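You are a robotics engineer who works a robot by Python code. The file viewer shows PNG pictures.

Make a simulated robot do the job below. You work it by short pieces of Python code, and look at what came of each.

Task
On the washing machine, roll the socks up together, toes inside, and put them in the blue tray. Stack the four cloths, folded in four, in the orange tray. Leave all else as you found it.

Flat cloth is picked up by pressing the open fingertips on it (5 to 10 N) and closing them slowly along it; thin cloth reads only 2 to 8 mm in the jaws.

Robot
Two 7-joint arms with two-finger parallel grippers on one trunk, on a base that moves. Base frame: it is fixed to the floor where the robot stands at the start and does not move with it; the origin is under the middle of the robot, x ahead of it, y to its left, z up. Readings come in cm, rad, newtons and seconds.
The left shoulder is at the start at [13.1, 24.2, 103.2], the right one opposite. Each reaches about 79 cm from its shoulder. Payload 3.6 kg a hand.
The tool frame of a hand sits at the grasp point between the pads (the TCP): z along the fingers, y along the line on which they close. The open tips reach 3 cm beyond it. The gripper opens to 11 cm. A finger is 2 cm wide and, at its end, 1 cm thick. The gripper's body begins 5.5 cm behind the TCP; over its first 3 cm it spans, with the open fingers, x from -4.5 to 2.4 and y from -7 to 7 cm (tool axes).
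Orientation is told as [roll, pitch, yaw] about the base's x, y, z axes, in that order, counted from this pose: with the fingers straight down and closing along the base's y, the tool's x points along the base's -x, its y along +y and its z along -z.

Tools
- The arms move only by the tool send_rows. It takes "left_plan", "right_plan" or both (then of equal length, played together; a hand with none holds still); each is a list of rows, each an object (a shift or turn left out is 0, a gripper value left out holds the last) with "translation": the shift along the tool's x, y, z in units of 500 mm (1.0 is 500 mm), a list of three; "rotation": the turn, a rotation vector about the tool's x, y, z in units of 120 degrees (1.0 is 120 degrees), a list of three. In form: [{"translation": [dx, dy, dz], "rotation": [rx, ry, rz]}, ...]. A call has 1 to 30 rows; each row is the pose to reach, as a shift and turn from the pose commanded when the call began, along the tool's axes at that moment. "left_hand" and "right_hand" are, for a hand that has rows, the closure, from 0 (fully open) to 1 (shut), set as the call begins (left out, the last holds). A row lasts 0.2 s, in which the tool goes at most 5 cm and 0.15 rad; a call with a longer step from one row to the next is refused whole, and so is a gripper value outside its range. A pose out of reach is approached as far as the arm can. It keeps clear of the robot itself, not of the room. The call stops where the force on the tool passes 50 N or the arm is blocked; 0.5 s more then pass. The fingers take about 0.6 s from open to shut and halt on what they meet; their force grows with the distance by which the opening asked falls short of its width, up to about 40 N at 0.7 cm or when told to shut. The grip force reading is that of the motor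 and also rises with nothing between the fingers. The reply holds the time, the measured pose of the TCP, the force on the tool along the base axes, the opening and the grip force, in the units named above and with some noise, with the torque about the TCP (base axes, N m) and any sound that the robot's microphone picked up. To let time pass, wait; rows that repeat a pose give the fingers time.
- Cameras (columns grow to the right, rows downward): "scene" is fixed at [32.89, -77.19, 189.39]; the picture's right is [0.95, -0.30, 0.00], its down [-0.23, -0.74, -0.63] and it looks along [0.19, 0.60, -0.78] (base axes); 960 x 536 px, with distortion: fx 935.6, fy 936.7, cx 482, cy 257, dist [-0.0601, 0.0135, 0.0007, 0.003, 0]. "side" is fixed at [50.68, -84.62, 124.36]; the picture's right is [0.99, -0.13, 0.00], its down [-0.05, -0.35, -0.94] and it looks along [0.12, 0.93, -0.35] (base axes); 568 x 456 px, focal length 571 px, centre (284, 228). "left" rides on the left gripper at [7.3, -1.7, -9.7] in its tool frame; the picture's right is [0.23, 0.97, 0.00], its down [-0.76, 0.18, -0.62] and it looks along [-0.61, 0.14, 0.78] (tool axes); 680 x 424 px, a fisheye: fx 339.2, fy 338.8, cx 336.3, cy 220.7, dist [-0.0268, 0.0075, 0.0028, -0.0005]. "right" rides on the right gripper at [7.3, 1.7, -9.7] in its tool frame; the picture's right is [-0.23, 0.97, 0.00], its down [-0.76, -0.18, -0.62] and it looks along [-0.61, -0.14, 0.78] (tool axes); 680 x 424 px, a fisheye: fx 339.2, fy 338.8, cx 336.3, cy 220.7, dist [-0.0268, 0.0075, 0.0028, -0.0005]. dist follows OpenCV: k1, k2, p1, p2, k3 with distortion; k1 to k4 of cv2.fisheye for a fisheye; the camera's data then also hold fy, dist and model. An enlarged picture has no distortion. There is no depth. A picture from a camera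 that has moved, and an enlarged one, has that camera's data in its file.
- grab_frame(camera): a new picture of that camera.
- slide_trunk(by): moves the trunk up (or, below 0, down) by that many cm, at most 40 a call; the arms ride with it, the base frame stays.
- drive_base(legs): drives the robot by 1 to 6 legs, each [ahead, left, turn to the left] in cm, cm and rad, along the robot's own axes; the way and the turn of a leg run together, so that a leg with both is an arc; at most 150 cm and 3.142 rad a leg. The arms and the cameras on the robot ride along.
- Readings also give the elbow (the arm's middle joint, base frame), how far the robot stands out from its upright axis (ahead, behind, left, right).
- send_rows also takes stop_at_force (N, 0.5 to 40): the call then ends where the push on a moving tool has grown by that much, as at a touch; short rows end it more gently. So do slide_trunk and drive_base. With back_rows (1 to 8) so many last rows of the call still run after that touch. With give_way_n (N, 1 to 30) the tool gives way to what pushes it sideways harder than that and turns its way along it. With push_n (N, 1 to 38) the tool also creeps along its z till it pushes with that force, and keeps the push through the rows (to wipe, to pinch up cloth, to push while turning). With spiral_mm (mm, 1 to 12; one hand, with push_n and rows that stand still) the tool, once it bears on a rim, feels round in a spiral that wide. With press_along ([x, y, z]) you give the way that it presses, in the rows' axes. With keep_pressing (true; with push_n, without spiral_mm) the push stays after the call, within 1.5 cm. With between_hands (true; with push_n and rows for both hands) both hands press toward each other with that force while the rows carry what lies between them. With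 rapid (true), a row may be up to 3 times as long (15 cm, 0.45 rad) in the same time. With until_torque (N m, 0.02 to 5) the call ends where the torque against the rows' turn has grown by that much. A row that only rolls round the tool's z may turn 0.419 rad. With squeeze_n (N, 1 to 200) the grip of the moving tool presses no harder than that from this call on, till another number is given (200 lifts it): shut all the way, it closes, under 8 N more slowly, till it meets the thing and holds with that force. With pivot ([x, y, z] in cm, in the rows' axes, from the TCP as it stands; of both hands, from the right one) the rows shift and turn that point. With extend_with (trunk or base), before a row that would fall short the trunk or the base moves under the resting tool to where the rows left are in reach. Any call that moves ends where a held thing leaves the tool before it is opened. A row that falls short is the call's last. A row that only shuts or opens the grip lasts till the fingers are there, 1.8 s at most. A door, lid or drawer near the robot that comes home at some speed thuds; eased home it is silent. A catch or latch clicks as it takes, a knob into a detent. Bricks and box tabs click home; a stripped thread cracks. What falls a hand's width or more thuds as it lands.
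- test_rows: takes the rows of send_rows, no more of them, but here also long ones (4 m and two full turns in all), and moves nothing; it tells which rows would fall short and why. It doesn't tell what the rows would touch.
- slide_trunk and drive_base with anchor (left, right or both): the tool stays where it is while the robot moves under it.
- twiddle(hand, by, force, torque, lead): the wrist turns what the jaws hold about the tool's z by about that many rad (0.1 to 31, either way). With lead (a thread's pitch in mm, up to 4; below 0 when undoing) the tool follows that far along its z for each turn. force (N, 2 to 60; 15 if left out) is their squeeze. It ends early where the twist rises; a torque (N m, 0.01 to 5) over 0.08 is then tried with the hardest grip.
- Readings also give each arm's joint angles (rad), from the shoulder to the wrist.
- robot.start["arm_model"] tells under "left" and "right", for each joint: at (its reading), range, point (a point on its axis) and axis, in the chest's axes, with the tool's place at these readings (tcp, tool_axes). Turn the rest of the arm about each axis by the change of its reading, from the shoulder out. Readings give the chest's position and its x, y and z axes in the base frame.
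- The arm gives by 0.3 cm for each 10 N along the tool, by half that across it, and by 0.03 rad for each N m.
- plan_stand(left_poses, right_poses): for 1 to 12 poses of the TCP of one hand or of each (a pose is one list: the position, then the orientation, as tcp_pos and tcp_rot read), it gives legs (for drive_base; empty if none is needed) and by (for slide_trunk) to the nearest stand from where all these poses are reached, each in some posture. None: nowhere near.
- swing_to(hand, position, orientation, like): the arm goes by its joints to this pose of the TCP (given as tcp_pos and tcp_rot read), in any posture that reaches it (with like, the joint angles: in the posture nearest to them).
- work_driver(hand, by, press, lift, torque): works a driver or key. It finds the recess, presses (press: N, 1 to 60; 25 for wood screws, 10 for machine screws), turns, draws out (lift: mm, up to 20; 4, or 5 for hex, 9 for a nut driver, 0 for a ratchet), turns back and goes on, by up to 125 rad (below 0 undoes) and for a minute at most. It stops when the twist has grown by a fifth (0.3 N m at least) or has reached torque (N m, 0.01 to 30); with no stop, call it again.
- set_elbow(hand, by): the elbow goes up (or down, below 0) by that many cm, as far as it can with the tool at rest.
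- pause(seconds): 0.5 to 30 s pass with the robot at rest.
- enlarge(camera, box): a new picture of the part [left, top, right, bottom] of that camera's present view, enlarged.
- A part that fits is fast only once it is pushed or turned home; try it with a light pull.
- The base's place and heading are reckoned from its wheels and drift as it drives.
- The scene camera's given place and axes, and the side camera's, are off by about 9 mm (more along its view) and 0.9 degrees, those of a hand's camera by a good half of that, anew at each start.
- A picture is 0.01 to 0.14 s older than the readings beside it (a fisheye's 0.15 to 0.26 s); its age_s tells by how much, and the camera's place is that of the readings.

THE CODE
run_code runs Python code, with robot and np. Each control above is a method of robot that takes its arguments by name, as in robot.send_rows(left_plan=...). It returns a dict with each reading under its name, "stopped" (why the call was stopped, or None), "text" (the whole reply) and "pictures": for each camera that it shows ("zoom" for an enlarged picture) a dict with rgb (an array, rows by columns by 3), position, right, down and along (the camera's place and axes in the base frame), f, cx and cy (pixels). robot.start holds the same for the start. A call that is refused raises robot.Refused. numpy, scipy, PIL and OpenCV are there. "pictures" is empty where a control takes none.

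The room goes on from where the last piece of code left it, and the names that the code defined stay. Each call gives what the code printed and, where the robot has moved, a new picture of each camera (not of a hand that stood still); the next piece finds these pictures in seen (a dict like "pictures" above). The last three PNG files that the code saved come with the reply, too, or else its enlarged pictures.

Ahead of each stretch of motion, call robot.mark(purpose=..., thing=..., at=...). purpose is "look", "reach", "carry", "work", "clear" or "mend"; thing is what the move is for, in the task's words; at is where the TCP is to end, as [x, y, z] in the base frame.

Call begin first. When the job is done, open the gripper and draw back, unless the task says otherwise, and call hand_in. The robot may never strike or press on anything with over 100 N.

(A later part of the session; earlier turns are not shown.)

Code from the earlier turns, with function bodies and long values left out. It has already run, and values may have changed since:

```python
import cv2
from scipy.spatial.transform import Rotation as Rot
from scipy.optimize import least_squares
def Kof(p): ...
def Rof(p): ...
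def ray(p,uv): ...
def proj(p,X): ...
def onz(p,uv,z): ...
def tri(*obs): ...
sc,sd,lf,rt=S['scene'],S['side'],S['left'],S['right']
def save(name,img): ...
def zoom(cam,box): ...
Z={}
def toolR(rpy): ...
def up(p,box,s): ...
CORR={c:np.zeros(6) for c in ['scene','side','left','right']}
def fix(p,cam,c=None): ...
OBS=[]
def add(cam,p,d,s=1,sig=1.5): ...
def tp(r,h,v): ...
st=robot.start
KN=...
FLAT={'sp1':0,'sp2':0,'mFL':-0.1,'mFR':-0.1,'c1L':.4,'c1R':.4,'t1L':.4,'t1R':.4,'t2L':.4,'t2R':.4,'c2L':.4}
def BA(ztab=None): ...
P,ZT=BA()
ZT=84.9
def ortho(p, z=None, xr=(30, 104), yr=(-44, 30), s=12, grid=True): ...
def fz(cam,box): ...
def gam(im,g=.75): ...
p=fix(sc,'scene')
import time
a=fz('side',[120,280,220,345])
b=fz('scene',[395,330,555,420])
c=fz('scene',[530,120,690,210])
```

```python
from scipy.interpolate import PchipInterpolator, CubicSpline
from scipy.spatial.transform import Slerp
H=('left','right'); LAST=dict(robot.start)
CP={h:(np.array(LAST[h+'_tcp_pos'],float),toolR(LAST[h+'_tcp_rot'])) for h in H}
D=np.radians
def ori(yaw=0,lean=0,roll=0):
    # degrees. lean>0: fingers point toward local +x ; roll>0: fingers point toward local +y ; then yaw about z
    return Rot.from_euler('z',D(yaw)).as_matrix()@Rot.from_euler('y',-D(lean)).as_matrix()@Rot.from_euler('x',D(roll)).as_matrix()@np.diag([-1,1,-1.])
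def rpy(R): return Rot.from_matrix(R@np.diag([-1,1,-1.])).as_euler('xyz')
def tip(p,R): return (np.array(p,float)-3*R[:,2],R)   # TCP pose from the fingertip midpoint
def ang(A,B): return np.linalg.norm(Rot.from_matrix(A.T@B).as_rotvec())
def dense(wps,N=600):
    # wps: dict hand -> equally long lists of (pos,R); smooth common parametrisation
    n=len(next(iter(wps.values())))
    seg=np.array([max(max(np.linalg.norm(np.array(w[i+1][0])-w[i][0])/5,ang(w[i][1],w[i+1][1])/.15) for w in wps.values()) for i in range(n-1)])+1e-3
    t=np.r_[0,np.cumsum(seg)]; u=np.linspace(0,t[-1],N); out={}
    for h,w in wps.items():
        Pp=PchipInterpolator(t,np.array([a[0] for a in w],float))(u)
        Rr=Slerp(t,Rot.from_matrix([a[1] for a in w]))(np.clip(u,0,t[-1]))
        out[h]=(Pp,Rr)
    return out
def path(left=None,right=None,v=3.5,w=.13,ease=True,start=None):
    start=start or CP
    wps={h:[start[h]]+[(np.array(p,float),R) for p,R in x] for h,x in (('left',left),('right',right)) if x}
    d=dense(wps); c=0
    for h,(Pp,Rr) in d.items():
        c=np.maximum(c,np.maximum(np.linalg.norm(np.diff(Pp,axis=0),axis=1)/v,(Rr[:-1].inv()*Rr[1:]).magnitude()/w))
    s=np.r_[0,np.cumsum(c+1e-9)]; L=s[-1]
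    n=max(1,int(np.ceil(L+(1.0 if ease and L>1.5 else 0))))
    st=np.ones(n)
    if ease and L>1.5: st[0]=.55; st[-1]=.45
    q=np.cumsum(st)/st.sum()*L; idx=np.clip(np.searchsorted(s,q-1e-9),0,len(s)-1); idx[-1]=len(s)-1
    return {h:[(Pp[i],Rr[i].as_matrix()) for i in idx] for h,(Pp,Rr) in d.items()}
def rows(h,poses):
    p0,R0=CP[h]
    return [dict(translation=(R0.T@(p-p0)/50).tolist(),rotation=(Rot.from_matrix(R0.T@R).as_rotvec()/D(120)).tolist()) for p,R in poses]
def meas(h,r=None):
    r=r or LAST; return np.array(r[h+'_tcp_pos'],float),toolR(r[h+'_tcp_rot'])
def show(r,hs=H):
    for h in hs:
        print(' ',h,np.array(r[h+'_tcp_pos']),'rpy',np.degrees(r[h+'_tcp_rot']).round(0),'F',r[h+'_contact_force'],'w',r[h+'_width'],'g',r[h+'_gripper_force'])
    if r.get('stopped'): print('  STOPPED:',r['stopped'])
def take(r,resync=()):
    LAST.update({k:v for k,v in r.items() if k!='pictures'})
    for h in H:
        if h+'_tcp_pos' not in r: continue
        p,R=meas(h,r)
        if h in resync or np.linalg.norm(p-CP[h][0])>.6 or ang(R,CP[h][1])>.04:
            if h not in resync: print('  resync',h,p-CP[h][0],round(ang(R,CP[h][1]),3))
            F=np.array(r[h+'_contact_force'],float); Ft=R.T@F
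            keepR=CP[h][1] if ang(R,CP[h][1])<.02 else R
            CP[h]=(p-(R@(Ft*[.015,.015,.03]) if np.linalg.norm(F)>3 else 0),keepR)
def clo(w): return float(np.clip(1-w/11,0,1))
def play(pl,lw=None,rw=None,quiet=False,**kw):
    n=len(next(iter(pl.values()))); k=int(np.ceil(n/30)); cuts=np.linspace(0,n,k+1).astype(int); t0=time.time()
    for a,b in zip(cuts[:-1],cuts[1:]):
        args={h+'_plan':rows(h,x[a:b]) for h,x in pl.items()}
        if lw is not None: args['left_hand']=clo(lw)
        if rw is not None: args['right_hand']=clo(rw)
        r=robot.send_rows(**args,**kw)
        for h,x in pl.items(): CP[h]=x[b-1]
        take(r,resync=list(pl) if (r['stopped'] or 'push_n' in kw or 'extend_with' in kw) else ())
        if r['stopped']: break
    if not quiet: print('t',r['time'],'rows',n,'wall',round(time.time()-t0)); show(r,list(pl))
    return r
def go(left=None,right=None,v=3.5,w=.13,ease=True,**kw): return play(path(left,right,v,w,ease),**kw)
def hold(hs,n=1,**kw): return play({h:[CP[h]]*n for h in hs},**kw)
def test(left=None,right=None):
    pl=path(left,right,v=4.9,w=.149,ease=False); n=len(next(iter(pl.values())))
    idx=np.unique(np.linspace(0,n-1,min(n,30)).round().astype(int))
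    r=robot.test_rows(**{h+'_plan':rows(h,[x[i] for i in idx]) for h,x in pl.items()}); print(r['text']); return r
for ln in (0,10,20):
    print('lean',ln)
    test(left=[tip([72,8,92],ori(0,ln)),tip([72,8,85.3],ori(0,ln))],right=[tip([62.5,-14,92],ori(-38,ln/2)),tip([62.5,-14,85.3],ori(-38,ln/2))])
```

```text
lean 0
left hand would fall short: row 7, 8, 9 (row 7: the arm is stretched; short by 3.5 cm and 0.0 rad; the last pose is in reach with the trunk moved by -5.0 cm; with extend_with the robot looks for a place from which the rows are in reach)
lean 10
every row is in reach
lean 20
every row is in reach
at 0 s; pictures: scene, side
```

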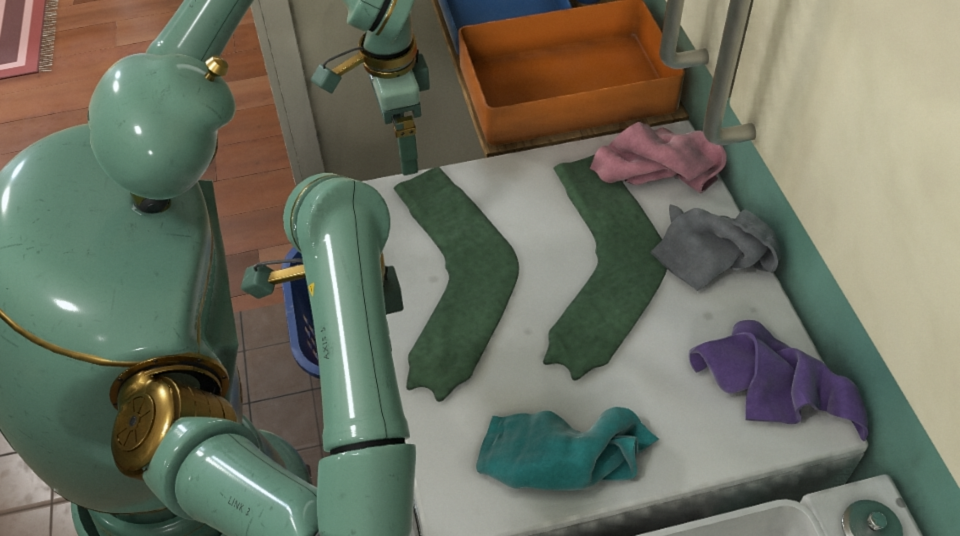

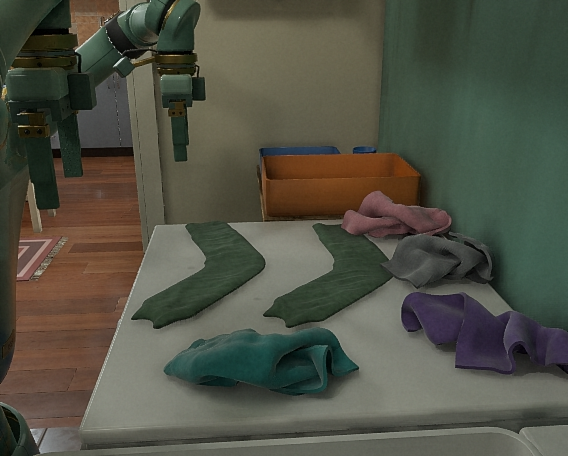

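```python
RL=ori(0,14); RR=ori(-50,5)
gl=np.array([72,7.5]); gr=np.array([63,-14.1])
robot.mark(purpose='reach',thing='far sock',at=tip([*gl,85.3],RL)[0].tolist())
r=go(left=[tip([68,8.5,94],RL),tip([*(gl-[.3,0]),87],RL)],right=[tip([59,-15,95],ori(-42,5)),tip([*gr,87],RR)],lw=4.5,rw=4.5,v=4)
print(r['text'])
```

```text
t 3.4 rows 11 wall 3
  left [70.97  7.51 90.  ] rpy [ -0. -14.   0.] F [0.0, 0.2, -0.5] w 4.53 g 0.1
  right [ 62.8  -13.9   90.12] rpy [  0.  -5. -50.] F [0.1, 0.1, -0.3] w 4.53 g 0.0
time: 3.4
left_tcp_pos: [70.97, 7.51, 90.0]
left_tcp_rot: [-0.002, -0.246, 0.0]
left_contact_force: [0.0, 0.2, -0.5]
left_moment: [-0.03, -0.03, -0.01]
left_width: 4.53
left_gripper_force: 0.1
left_joint angles: [2.018, 0.157, -1.639, 0.958, 2.054, -1.723, 1.335]
left_elbow: [44.09, 26.2, 107.08]
right_tcp_pos: [62.8, -13.9, 90.12]
right_tcp_rot: [0.002, -0.091, -0.873]
right_contact_force: [0.1, 0.1, -0.3]
right_moment: [-0.02, 0.02, -0.01]
right_width: 4.53
right_gripper_force: 0.0
right_joint angles: [1.983, 0.421, -1.532, 1.368, -2.293, 2.077, -2.032]
right_elbow: [42.6, -34.21, 106.2]
left joints allow a turn about the tool's z of: [4.363, -1.745]
right joints allow a turn about the tool's z of: [5.236, -1.047]
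trunk travel left (down, up): [-15.1, 61.2]
robot x, y, heading: [0.05, 0.16, 0.003]
stands out: [74.0, 27.0, 33.0, 41.0]
chest position: [11.27, 0.01, 103.8]
chest axes: [[0.9503, 0.0, -0.3115], [0.0, 1.0, 0.0], [0.3115, 0.0, 0.9503]]
at 3 s; pictures: scene, right, left, side
```

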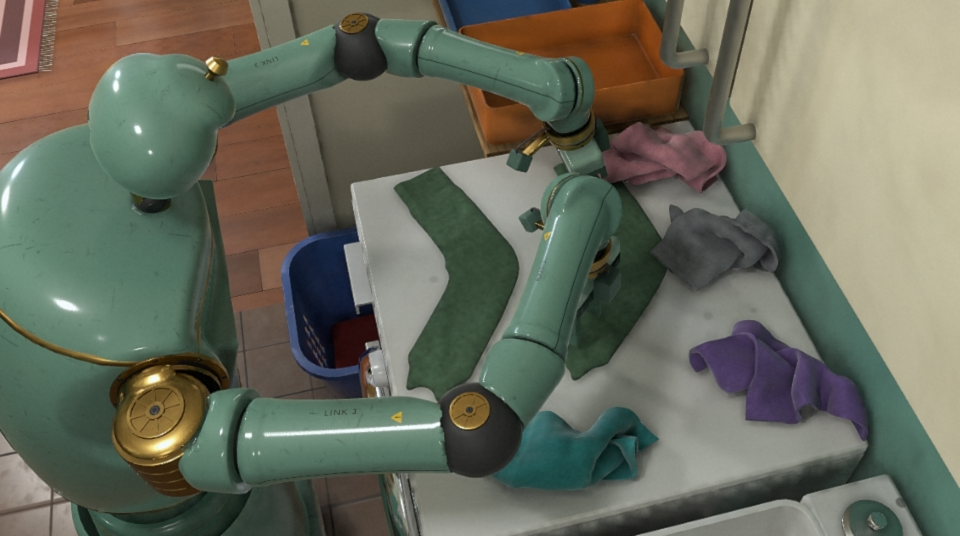

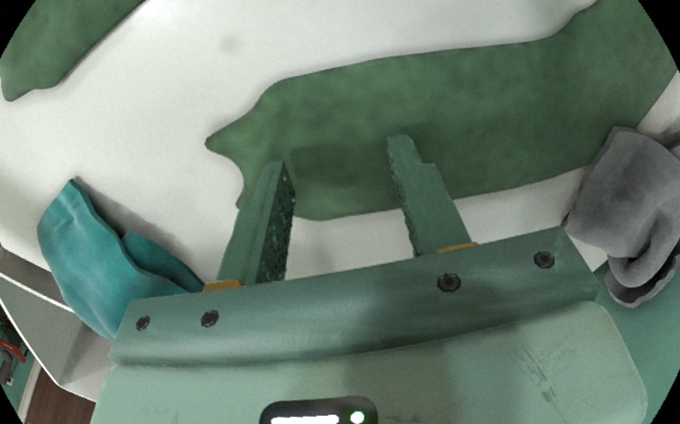

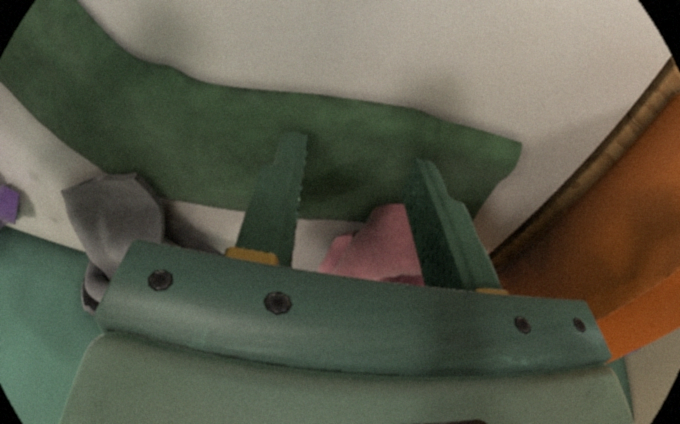

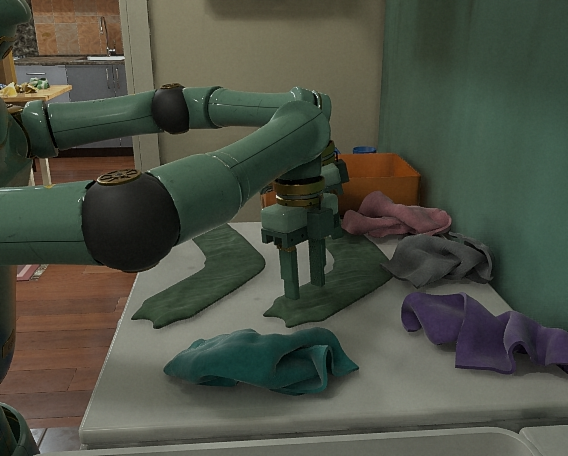

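```python
pl=path(left=[tip([*gl,85.9],RL)],right=[tip([*gr,85.9],RR)])
pl={h:x+[x[-1]]*3 for h,x in pl.items()}
r=play(pl,push_n=6)
print(r['text'][:300])
for h in H: p,R=meas(h); print(h,'tips',p+3*R[:,2])
r=hold(H,5,lw=0,rw=0,push_n=6,squeeze_n=7)
for h in H: p,R=meas(h); print(h,'tips',p+3*R[:,2])
```

```text
t 4.5 rows 4 wall 10
  left [71.39  7.49 88.16] rpy [ -0. -14.   0.] F [-0.3, 0.4, 3.9] w 4.53 g 0.1
  right [ 62.8  -13.94  88.12] rpy [  0.  -5. -50.] F [1.3, -0.3, 5.0] w 4.53 g 0.0
time: 4.5
left_tcp_pos: [71.39, 7.49, 88.16]
left_tcp_rot: [-0.002, -0.248, 0.0]
left_contact_force: [-0.3, 0.4, 3.9]
left_mean force: [-0.02, 0.13, 1.08]
left_moment: [0.06, 0.02, 0.01]
left_width: 4.53
left_gripper_force: 0.1
left_joint angles: [1.981, 0.143, -1.641, 0.927, 2.016, -1.686, 1.307]
l
left tips [72.13  7.48 85.25]
right tips [ 62.98 -14.15  85.13]
t 8.7 rows 5 wall 63
  left [71.36  7.43 88.19] rpy [ -0. -14.  -0.] F [-0.7, -1.3, 4.6] w 0.4 g 13.3
  right [ 62.82 -13.92  88.12] rpy [  0.  -5. -50.] F [0.4, 1.1, 7.1] w 0.37 g 12.5
left tips [72.1   7.42 85.28]
right tips [ 63.   -14.12  85.13]
at 9 s; pictures: scene, right, left, side
```

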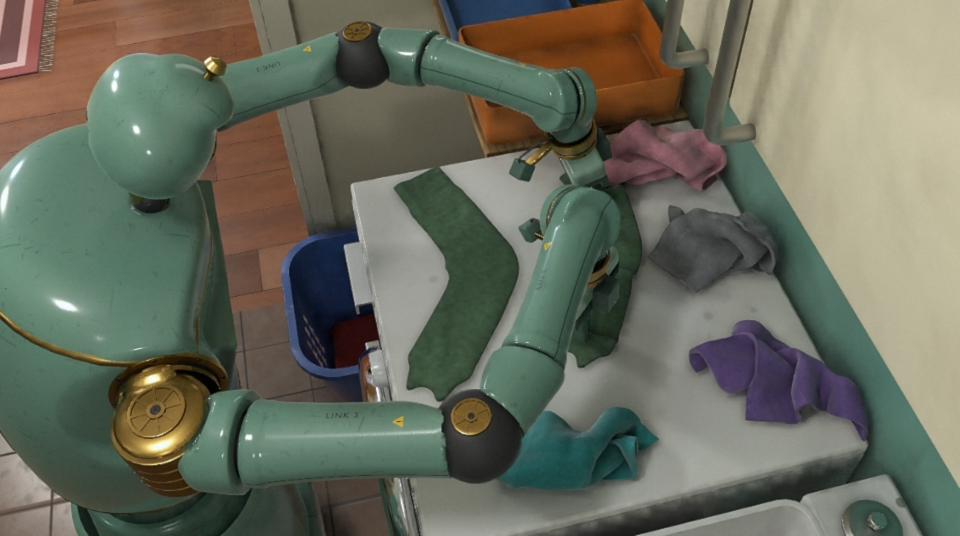

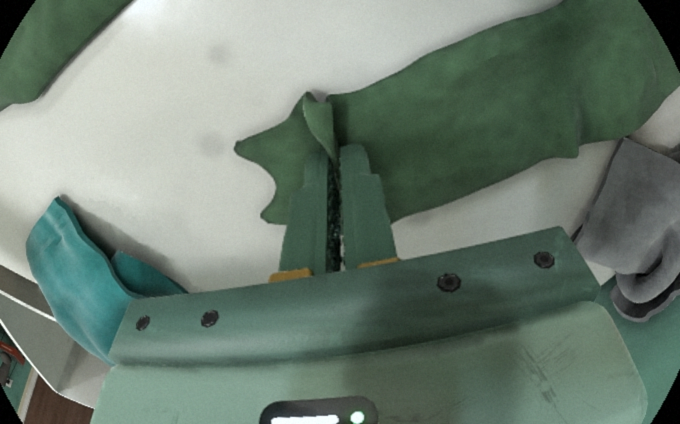

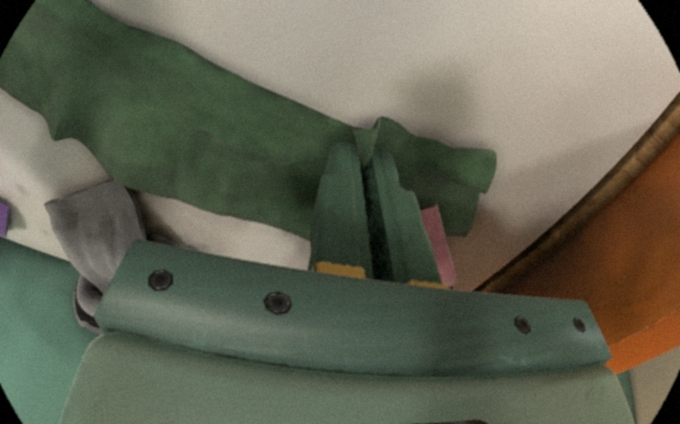

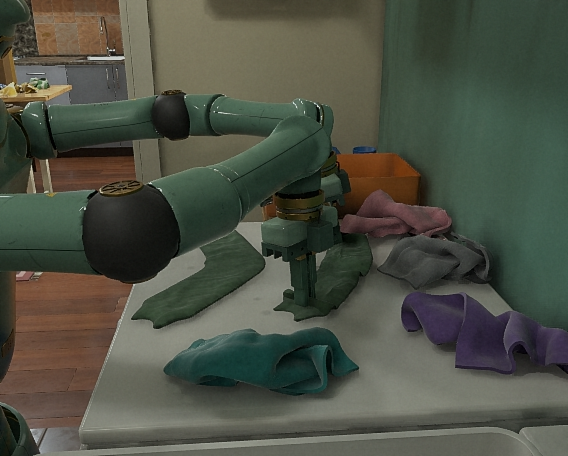

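```python
A=np.array([P[k][:2] for k in('c2L','t2L','t2R')]);B=np.array([P[k][:2] for k in('c1L','t1L','t1R')])
Hh=(A-A.mean(0)).T@(B-B.mean(0)); th=np.arctan2(Hh[0,1]-Hh[1,0],Hh[0,0]+Hh[1,1])
R2=np.array([[np.cos(th),-np.sin(th)],[np.sin(th),np.cos(th)]]); T21=lambda x:(np.array(x)-A.mean(0))@R2.T+B.mean(0)
print(np.degrees(th),T21(A)-B)
tl=T21(gl+[0,-2.0]); tr=T21(gr+2.0*np.array([.77,.64])); print(tl,tr)
RL2=ori(np.degrees(th),14); RR2=ori(-50+np.degrees(th),5)
robot.mark(purpose='carry',thing='far sock onto the near sock',at=tip([*tl,86.4],RL2)[0].tolist())
r=go(left=[tip([69.5,6.5,88],RL),tip([62,7,94],ori(5,14)),tip([*(tl+[1.5,0]),94],RL2)],
     right=[tip([61.5,-13,88],RR),tip([55,-12,94],ori(-45,5)),tip([*(tr+[1.5,0]),94],RR2)],v=2.8,squeeze_n=20)
```

```text
10.990529021204768 [[-0.01 -0.09]
 [ 0.01  0.06]
 [ 0.    0.03]]
[49.72  9.55] [45.88 -9.86]
t 11.1 rows 10 wall 31
  left [50.56  9.52 96.75] rpy [  0. -14.  11.] F [0.2, 0.2, -0.1] w 0.34 g 21.7
  right [47.2  -9.7  96.89] rpy [ -0.  -5. -39.] F [0.2, -0.1, -0.4] w 0.34 g 21.2
at 11 s; pictures: scene, right, left, side
```

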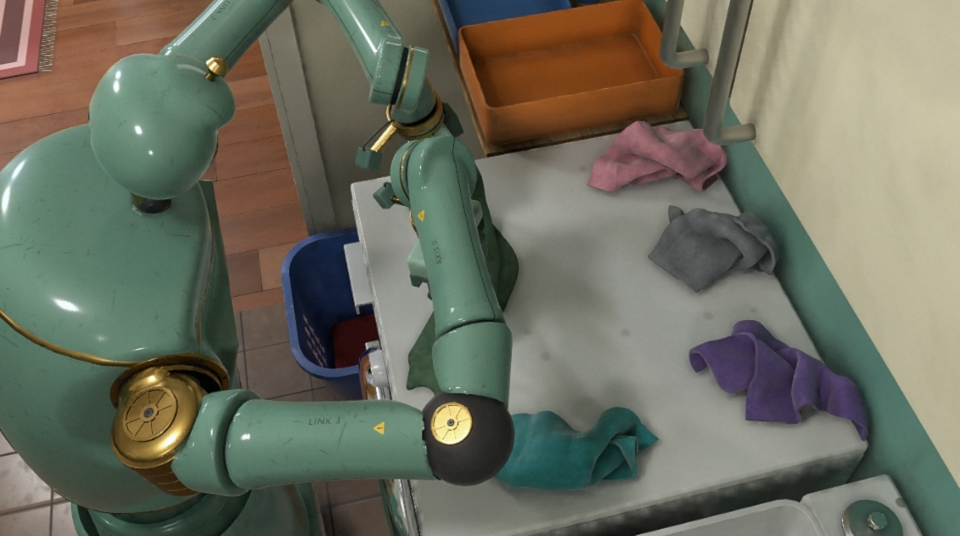

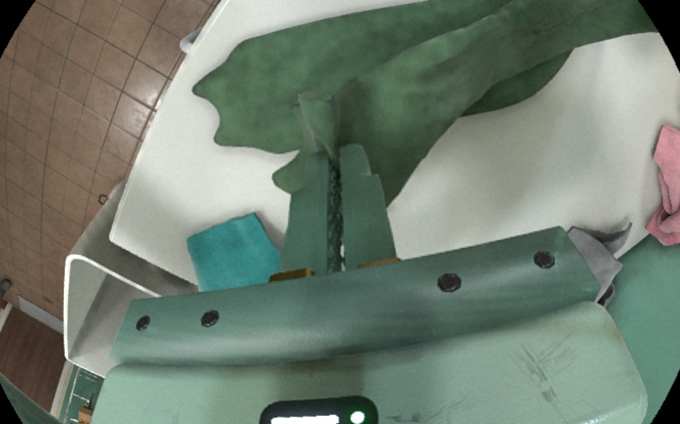

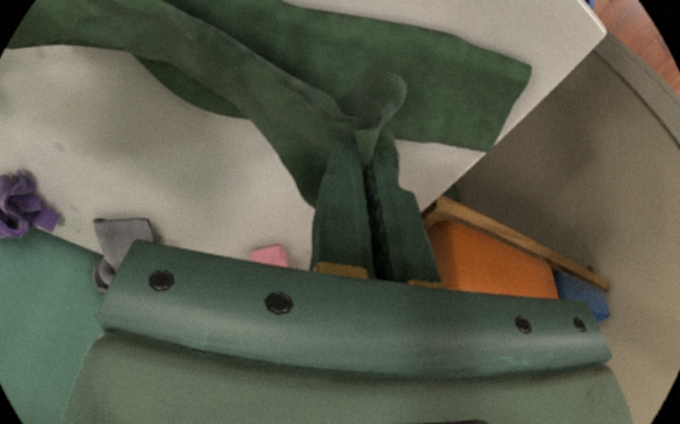

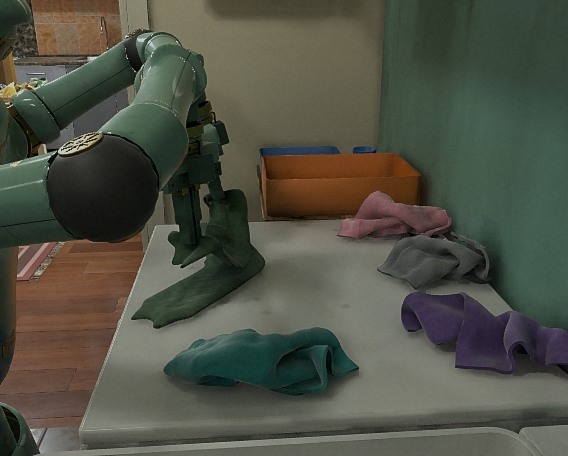

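```python
a=fz('side',[120,170,300,335]); save('a.png',gam(cv2.resize(a['rgb'],None,fx=1.7,fy=1.7,interpolation=cv2.INTER_CUBIC),.55))
b=fz('left',[0,0,560,260]); save('b.png',gam(b['rgb'],.6))
c=fz('right',[160,0,680,260]); save('c.png',gam(c['rgb'],.7))
```

```text
at 11 s; pictures: a.png, b.png, c.png
```

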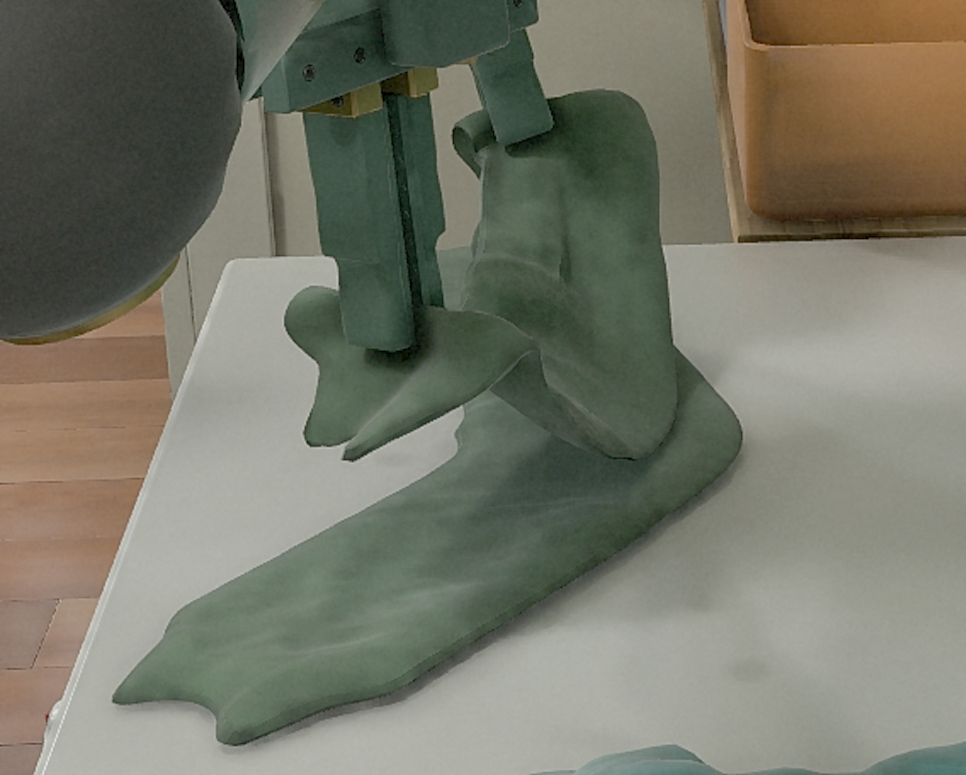

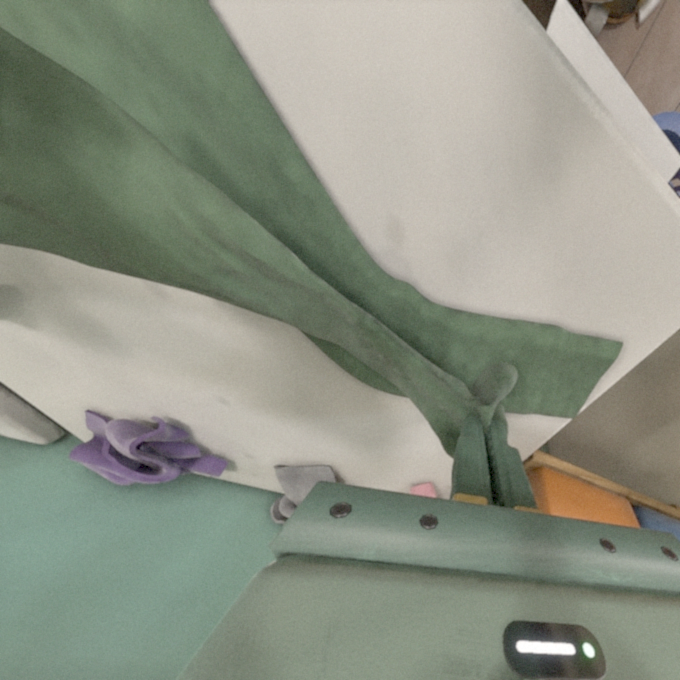

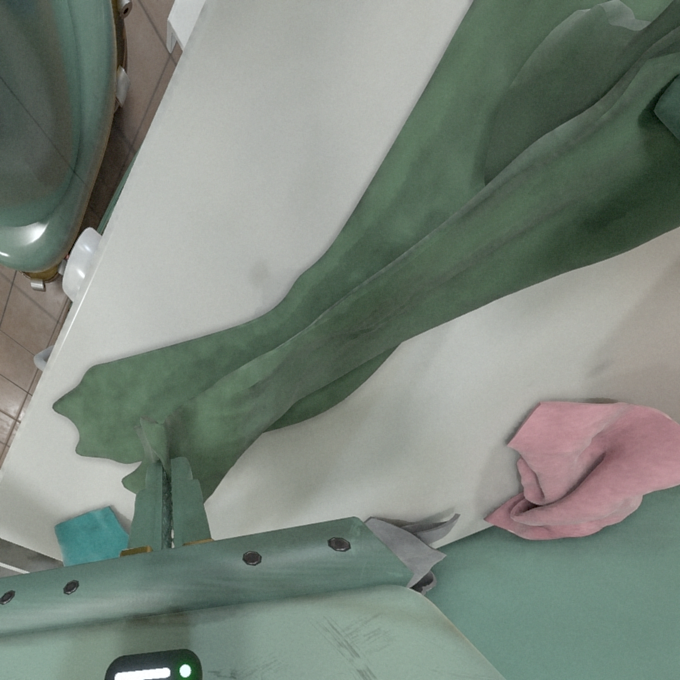

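```python
ul=np.array([-.19,.98]); ur=np.array([-.63,-.78])
r=go(left=[tip([*(tl+[4.8,0]+ul*3.5),95.3],ori(11,14,22)),tip([*(tl+[4.6,0]+ul*4.5),92.3],ori(11,14,28)),tip([*(tl+[2.3,0]+ul*2.7),89.2],ori(11,14,22))],
     right=[tip([*(tr+[4.8,.8]),95.3],ori(-39,5,-12)),tip([*(tr+[3.8,.4]),92.3],ori(-39,5,-20)),tip([*(tr+[1.2,-.8]),89.2],ori(-39,5,-20))],v=2.2,w=.11)
a=fz('side',[120,170,300,335]); save('a.png',gam(cv2.resize(a['rgb'],None,fx=1.7,fy=1.7,interpolation=cv2.INTER_CUBIC),.55))
```

```text
resync left [2.36 1.18 5.16] 0.046
  resync right [3.31 1.25 5.85] 0.136
t 12.7 rows 9 wall 16
  left [53.42 12.14 97.06] rpy [ 25. -14.  11.] F [0.3, -0.7, -0.2] w 0.34 g 20.8
  right [50.85 -8.45 97.86] rpy [-12.  -5. -39.] F [0.2, 1.1, -0.4] w 0.34 g 21.1
at 13 s; pictures: scene, right, left, side, a.png
```

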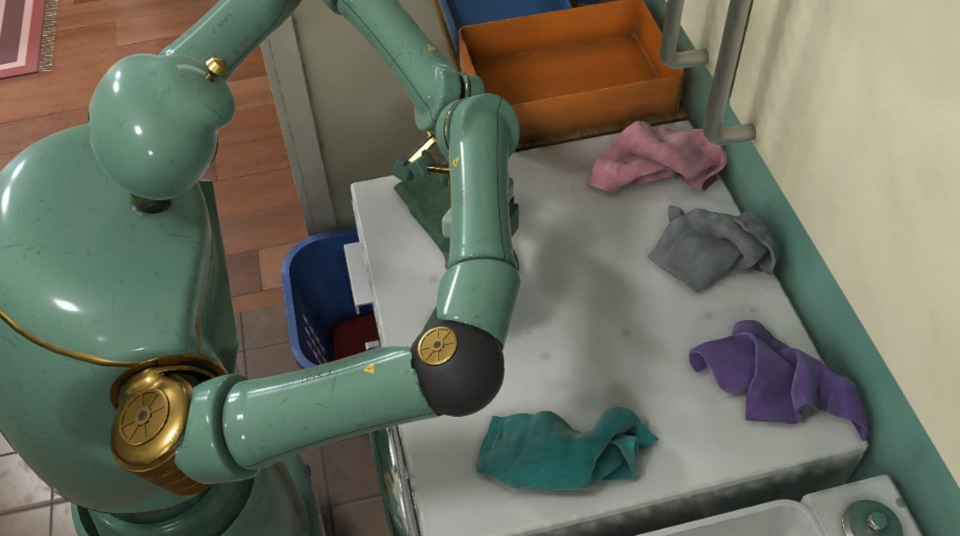

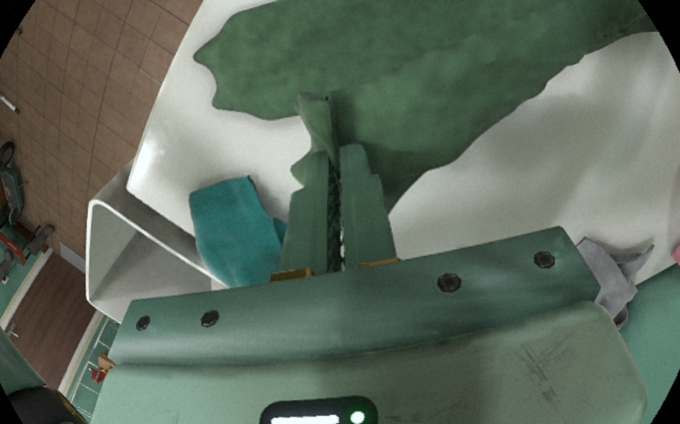

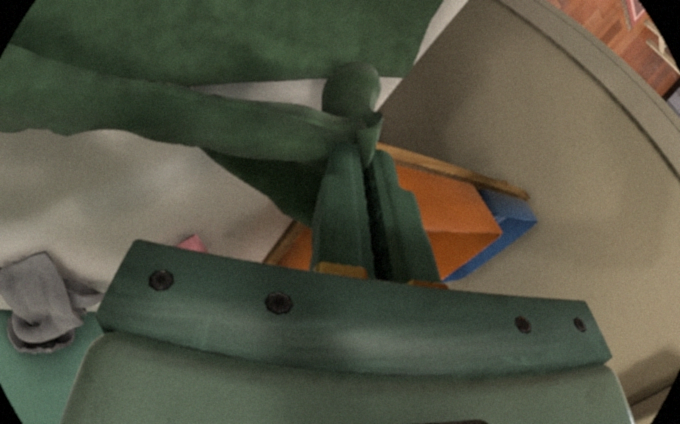

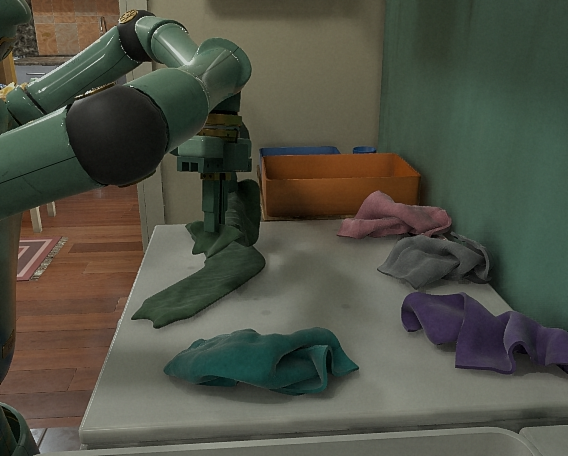

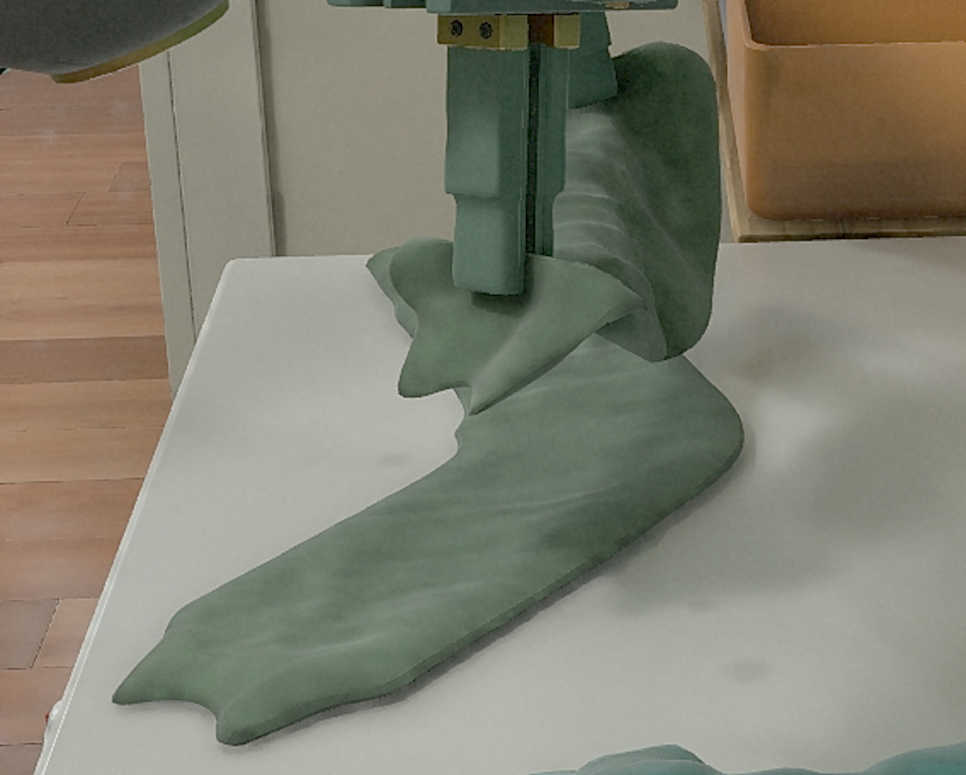

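```python
print(r['text'])
Lw=[tip([*(tl+[4.6,0]+ul*5),92.2],ori(11,14,14)),tip([*(tl+[2.3,0]+ul*2.7),89.2],ori(11,14,6))]
Rw=[tip([*(tr+[3.8,1.2]),92.6],ori(-39,5,-2)),tip([*(tr+[1.2,-.8]),89.2],ori(-39,5,-4))]
test(Lw,Rw)
```

```text
time: 12.7
left_tcp_pos: [53.42, 12.14, 97.06]
left_tcp_rot: [0.429, -0.244, 0.195]
left_contact_force: [0.3, -0.7, -0.2]
left_moment: [-0.07, 0.04, 0.01]
left_width: 0.34
left_gripper_force: 20.8
left_joint angles: [2.513, 0.246, -2.004, 1.689, 2.588, -2.086, 2.204]
left_elbow: [38.91, 29.21, 120.28]
right_tcp_pos: [50.85, -8.45, 97.86]
right_tcp_rot: [-0.213, -0.084, -0.679]
right_contact_force: [0.2, 1.1, -0.4]
right_moment: [0.01, 0.0, -0.01]
right_width: 0.34
right_gripper_force: 21.1
right_joint angles: [2.239, 0.321, -1.6, 1.616, -2.115, 2.374, -2.042]
right_elbow: [41.79, -31.19, 113.6]
right hand out of reach, approached as far as the arm can: row 5 (row 5: the arm would meet the other arm; short by 0.5 cm and 0.052 rad)
left joints allow a turn about the tool's z of: [5.76, -1.396]
right joints allow a turn about the tool's z of: [5.236, -0.524]
trunk travel left (down, up): [-15.1, 61.2]
robot x, y, heading: [0.05, 0.16, 0.003]
stands out: [58.0, 27.0, 36.0, 37.0]
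chest position: [11.27, -0.04, 103.72]
chest axes: [[0.95, 0.0001, -0.3122], [0.0, 1.0, 0.0002], [0.3122, -0.0002, 0.95]]
every row is in reach
at 13 s; pictures: scene, side
```

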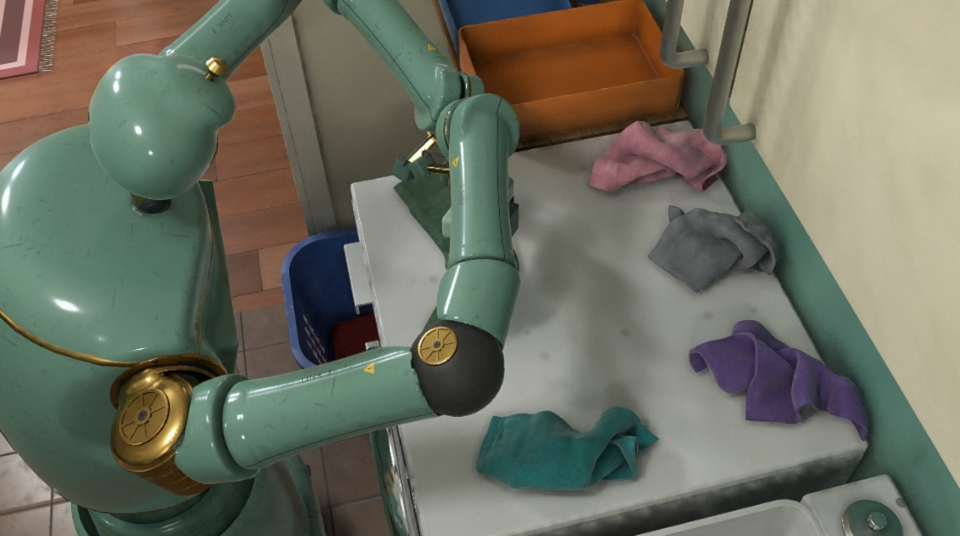

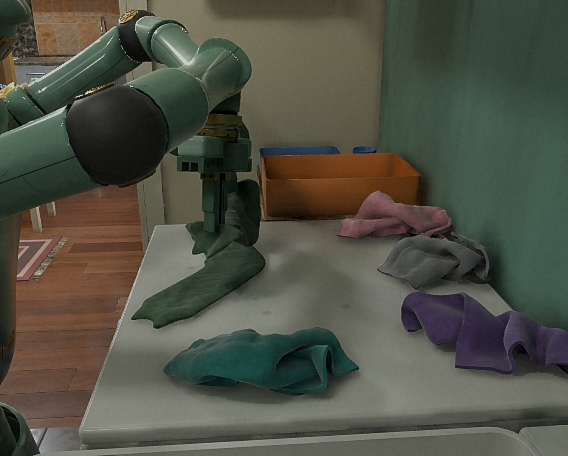

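```python
def check(pl):
    n=len(next(iter(pl.values()))); idx=np.unique(np.linspace(0,n-1,min(n,30)).round().astype(int))
    t=robot.test_rows(**{h+'_plan':rows(h,[x[i] for i in idx]) for h,x in pl.items()})['text']
    return None if t.startswith('every row') else t
def go(left=None,right=None,v=3.5,w=.13,ease=True,force=False,**kw):
    pl=path(left,right,v,w,ease); t=check(pl)
    if t and not force: raise RuntimeError(t)
    r=play(pl,**kw)
    for l in r['text'].split('\n'):
        if 'reach' in l or 'sound' in l or 'heard' in l: print('  !',l)
    return r
def sv(name,cam,box,g=.6,s=None):
    a=fz(cam,box); s=s or (1.6 if cam=='side' else 1)
    save(name,gam(cv2.resize(a['rgb'],None,fx=s,fy=s,interpolation=cv2.INTER_CUBIC),g)); return a
r=go(Lw,Rw,v=2.2,w=.11)
sv('a.png','side',[120,170,300,335],.55)
```

```text
t 14.3 rows 5 wall 22
  left [50.9  11.73 92.06] rpy [  6. -14.  11.] F [-0.3, -0.9, -0.6] w 0.34 g 21.5
  right [ 47.01 -10.33  92.16] rpy [ -4.  -5. -39.] F [0.4, 1.1, -0.5] w 0.34 g 20.8
at 15 s; pictures: scene, right, left, side, a.png
```

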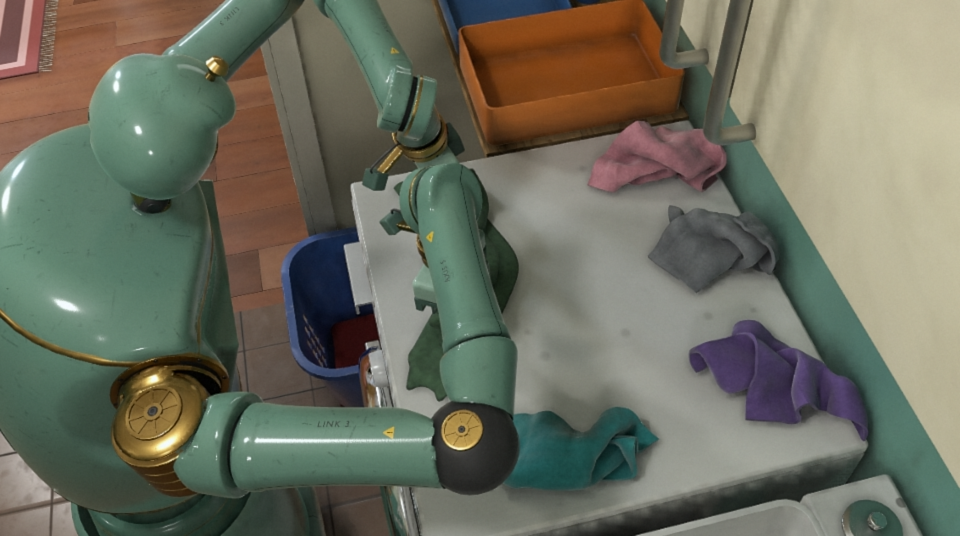

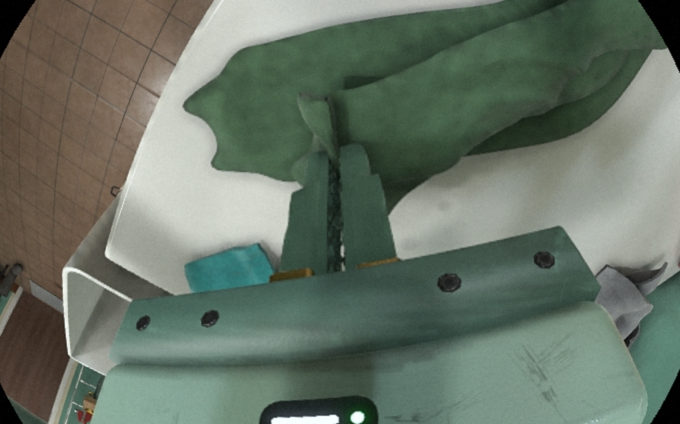

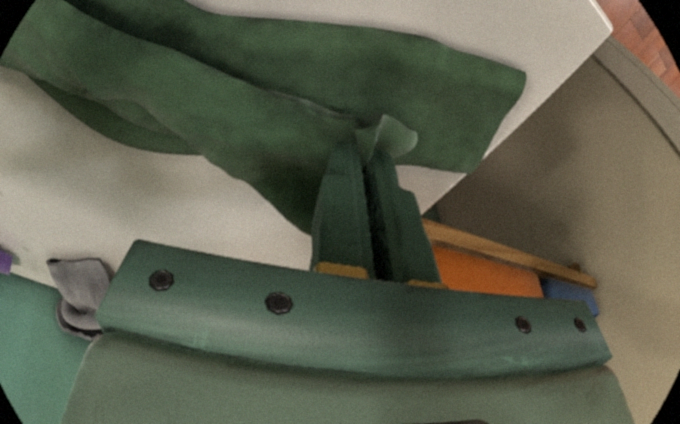

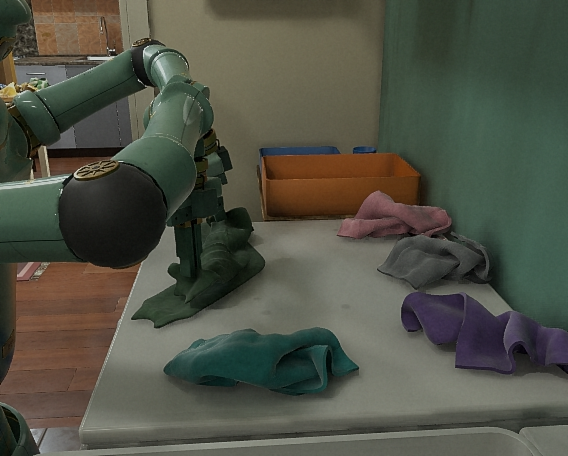

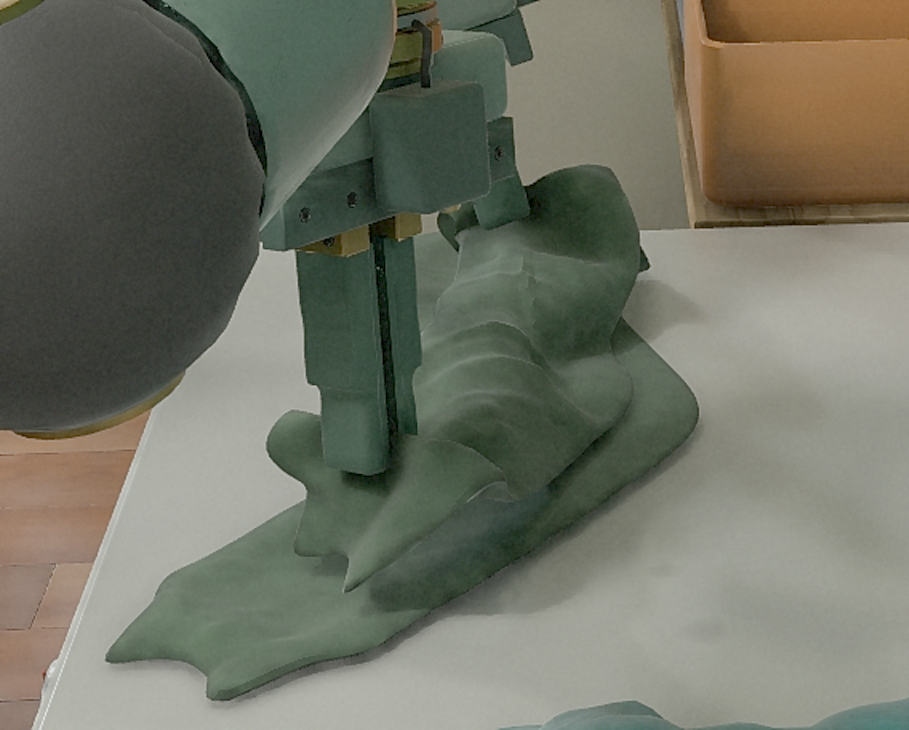

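```python
r=go([tip([*(tl+[-.2,0]+ul*.3),86.4],ori(11,12,0))],[tip([*(tr+[-.3,0]+ur*.4),86.3],ori(-39,5,0))],v=2,w=.11)
robot.mark(purpose='clear',thing='far sock',at=[46,24,99])
r=go([tip([*(tl+[-.2,0]+ul*2.6),86.4],ori(11,12,0))],[tip([*(tr+[-.3,0]+ur*2.6),86.2],ori(-39,5,0))],v=1.0,ease=False,lw=5,rw=5)
r=go([tip([*(tl+ul*3.2),91],ori(11,12,0)),tip([46,22,97],ori(11,8,0))],[tip([*(tr+ur*3),90],ori(-39,5,0)),tip([38,-19,96],ori(-42,0,18))],v=3.5)
sv('a.png','side',[120,190,300,335],.55)
```

```text
t 19.1 rows 3 wall 26
  left [48.88  9.7  89.35] rpy [ -0. -12.  11.] F [0.3, 0.3, -0.1] w 0.34 g 20.9
  right [45.11 -9.97 89.27] rpy [ -0.  -5. -39.] F [0.4, -0.2, 0.0] w 0.34 g 21.4
t 20.0 rows 3 wall 15
  left [48.4  11.94 89.28] rpy [ -0. -12.  11.] F [-0.1, 0.3, -0.4] w 4.99 g 0.0
  right [ 43.75 -11.75  89.14] rpy [ -0.  -5. -39.] F [0.0, 0.1, -0.1] w 5.02 g 0.0
t 21.8 rows 6 wall 14
  left [45.65 21.92 99.9 ] rpy [-0. -8. 11.] F [-0.4, 0.3, -0.4] w 4.99 g 0.0
  right [ 37.35 -19.63  98.89] rpy [ 18.  -0. -42.] F [0.0, 0.1, 0.3] w 5.02 g 0.2
at 22 s; pictures: scene, right, left, side, a.png
```

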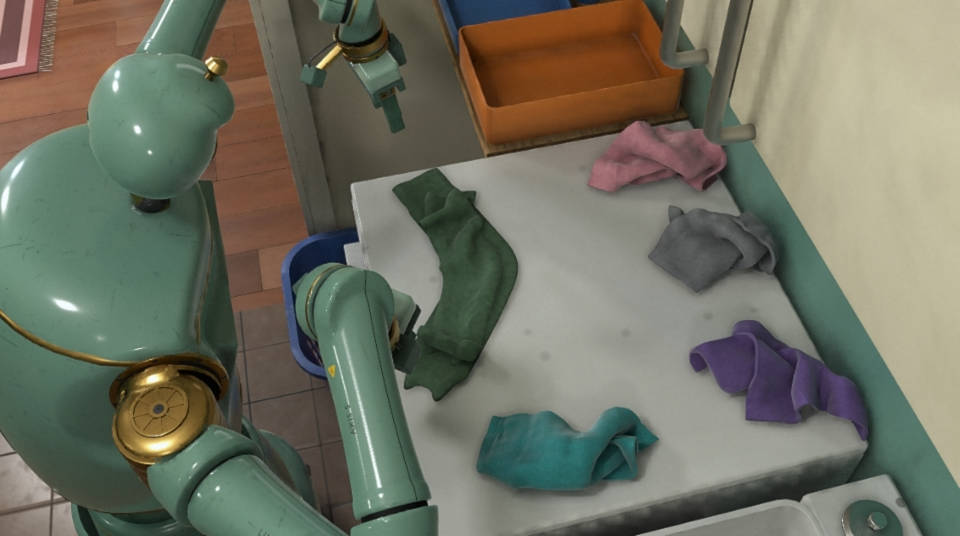

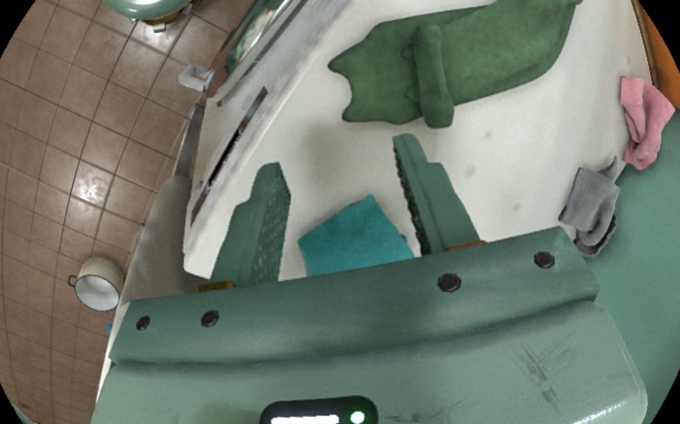

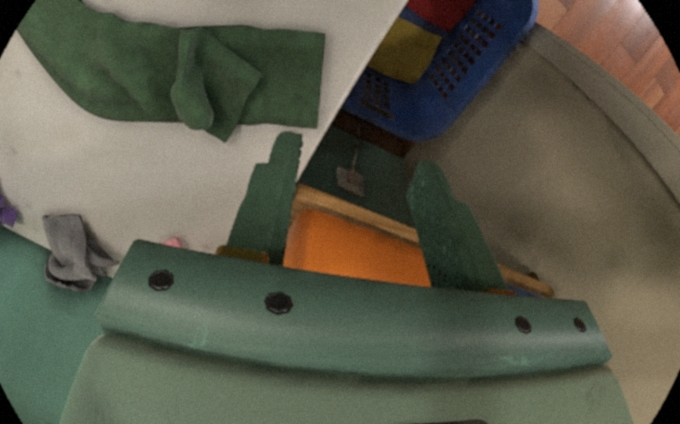

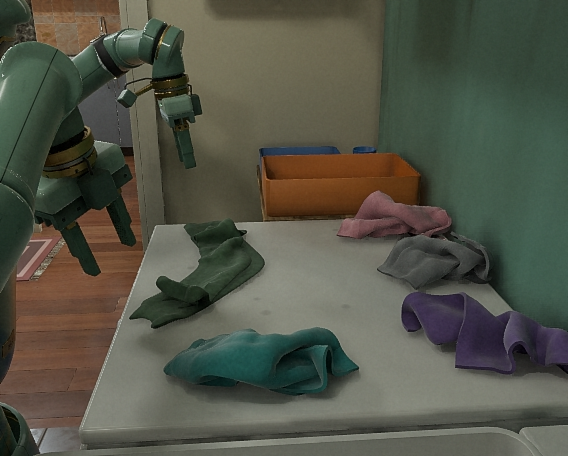

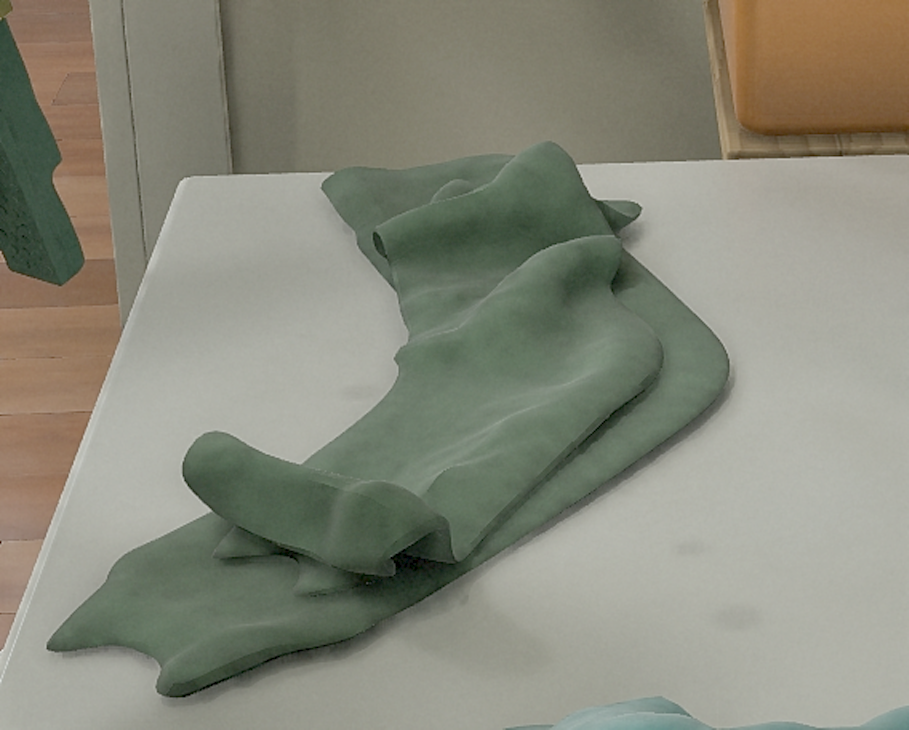

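```python
a=fz('scene',[350,150,560,410]); save('a.png',gam(ortho(a,z=86,xr=(34,62),yr=(-22,24),s=24),.55))
sv('b.png','right',[310,0,490,150],.6); sv('c.png','left',[130,0,340,160],.55)
```

```text
at 22 s; pictures: a.png, b.png, c.png
```

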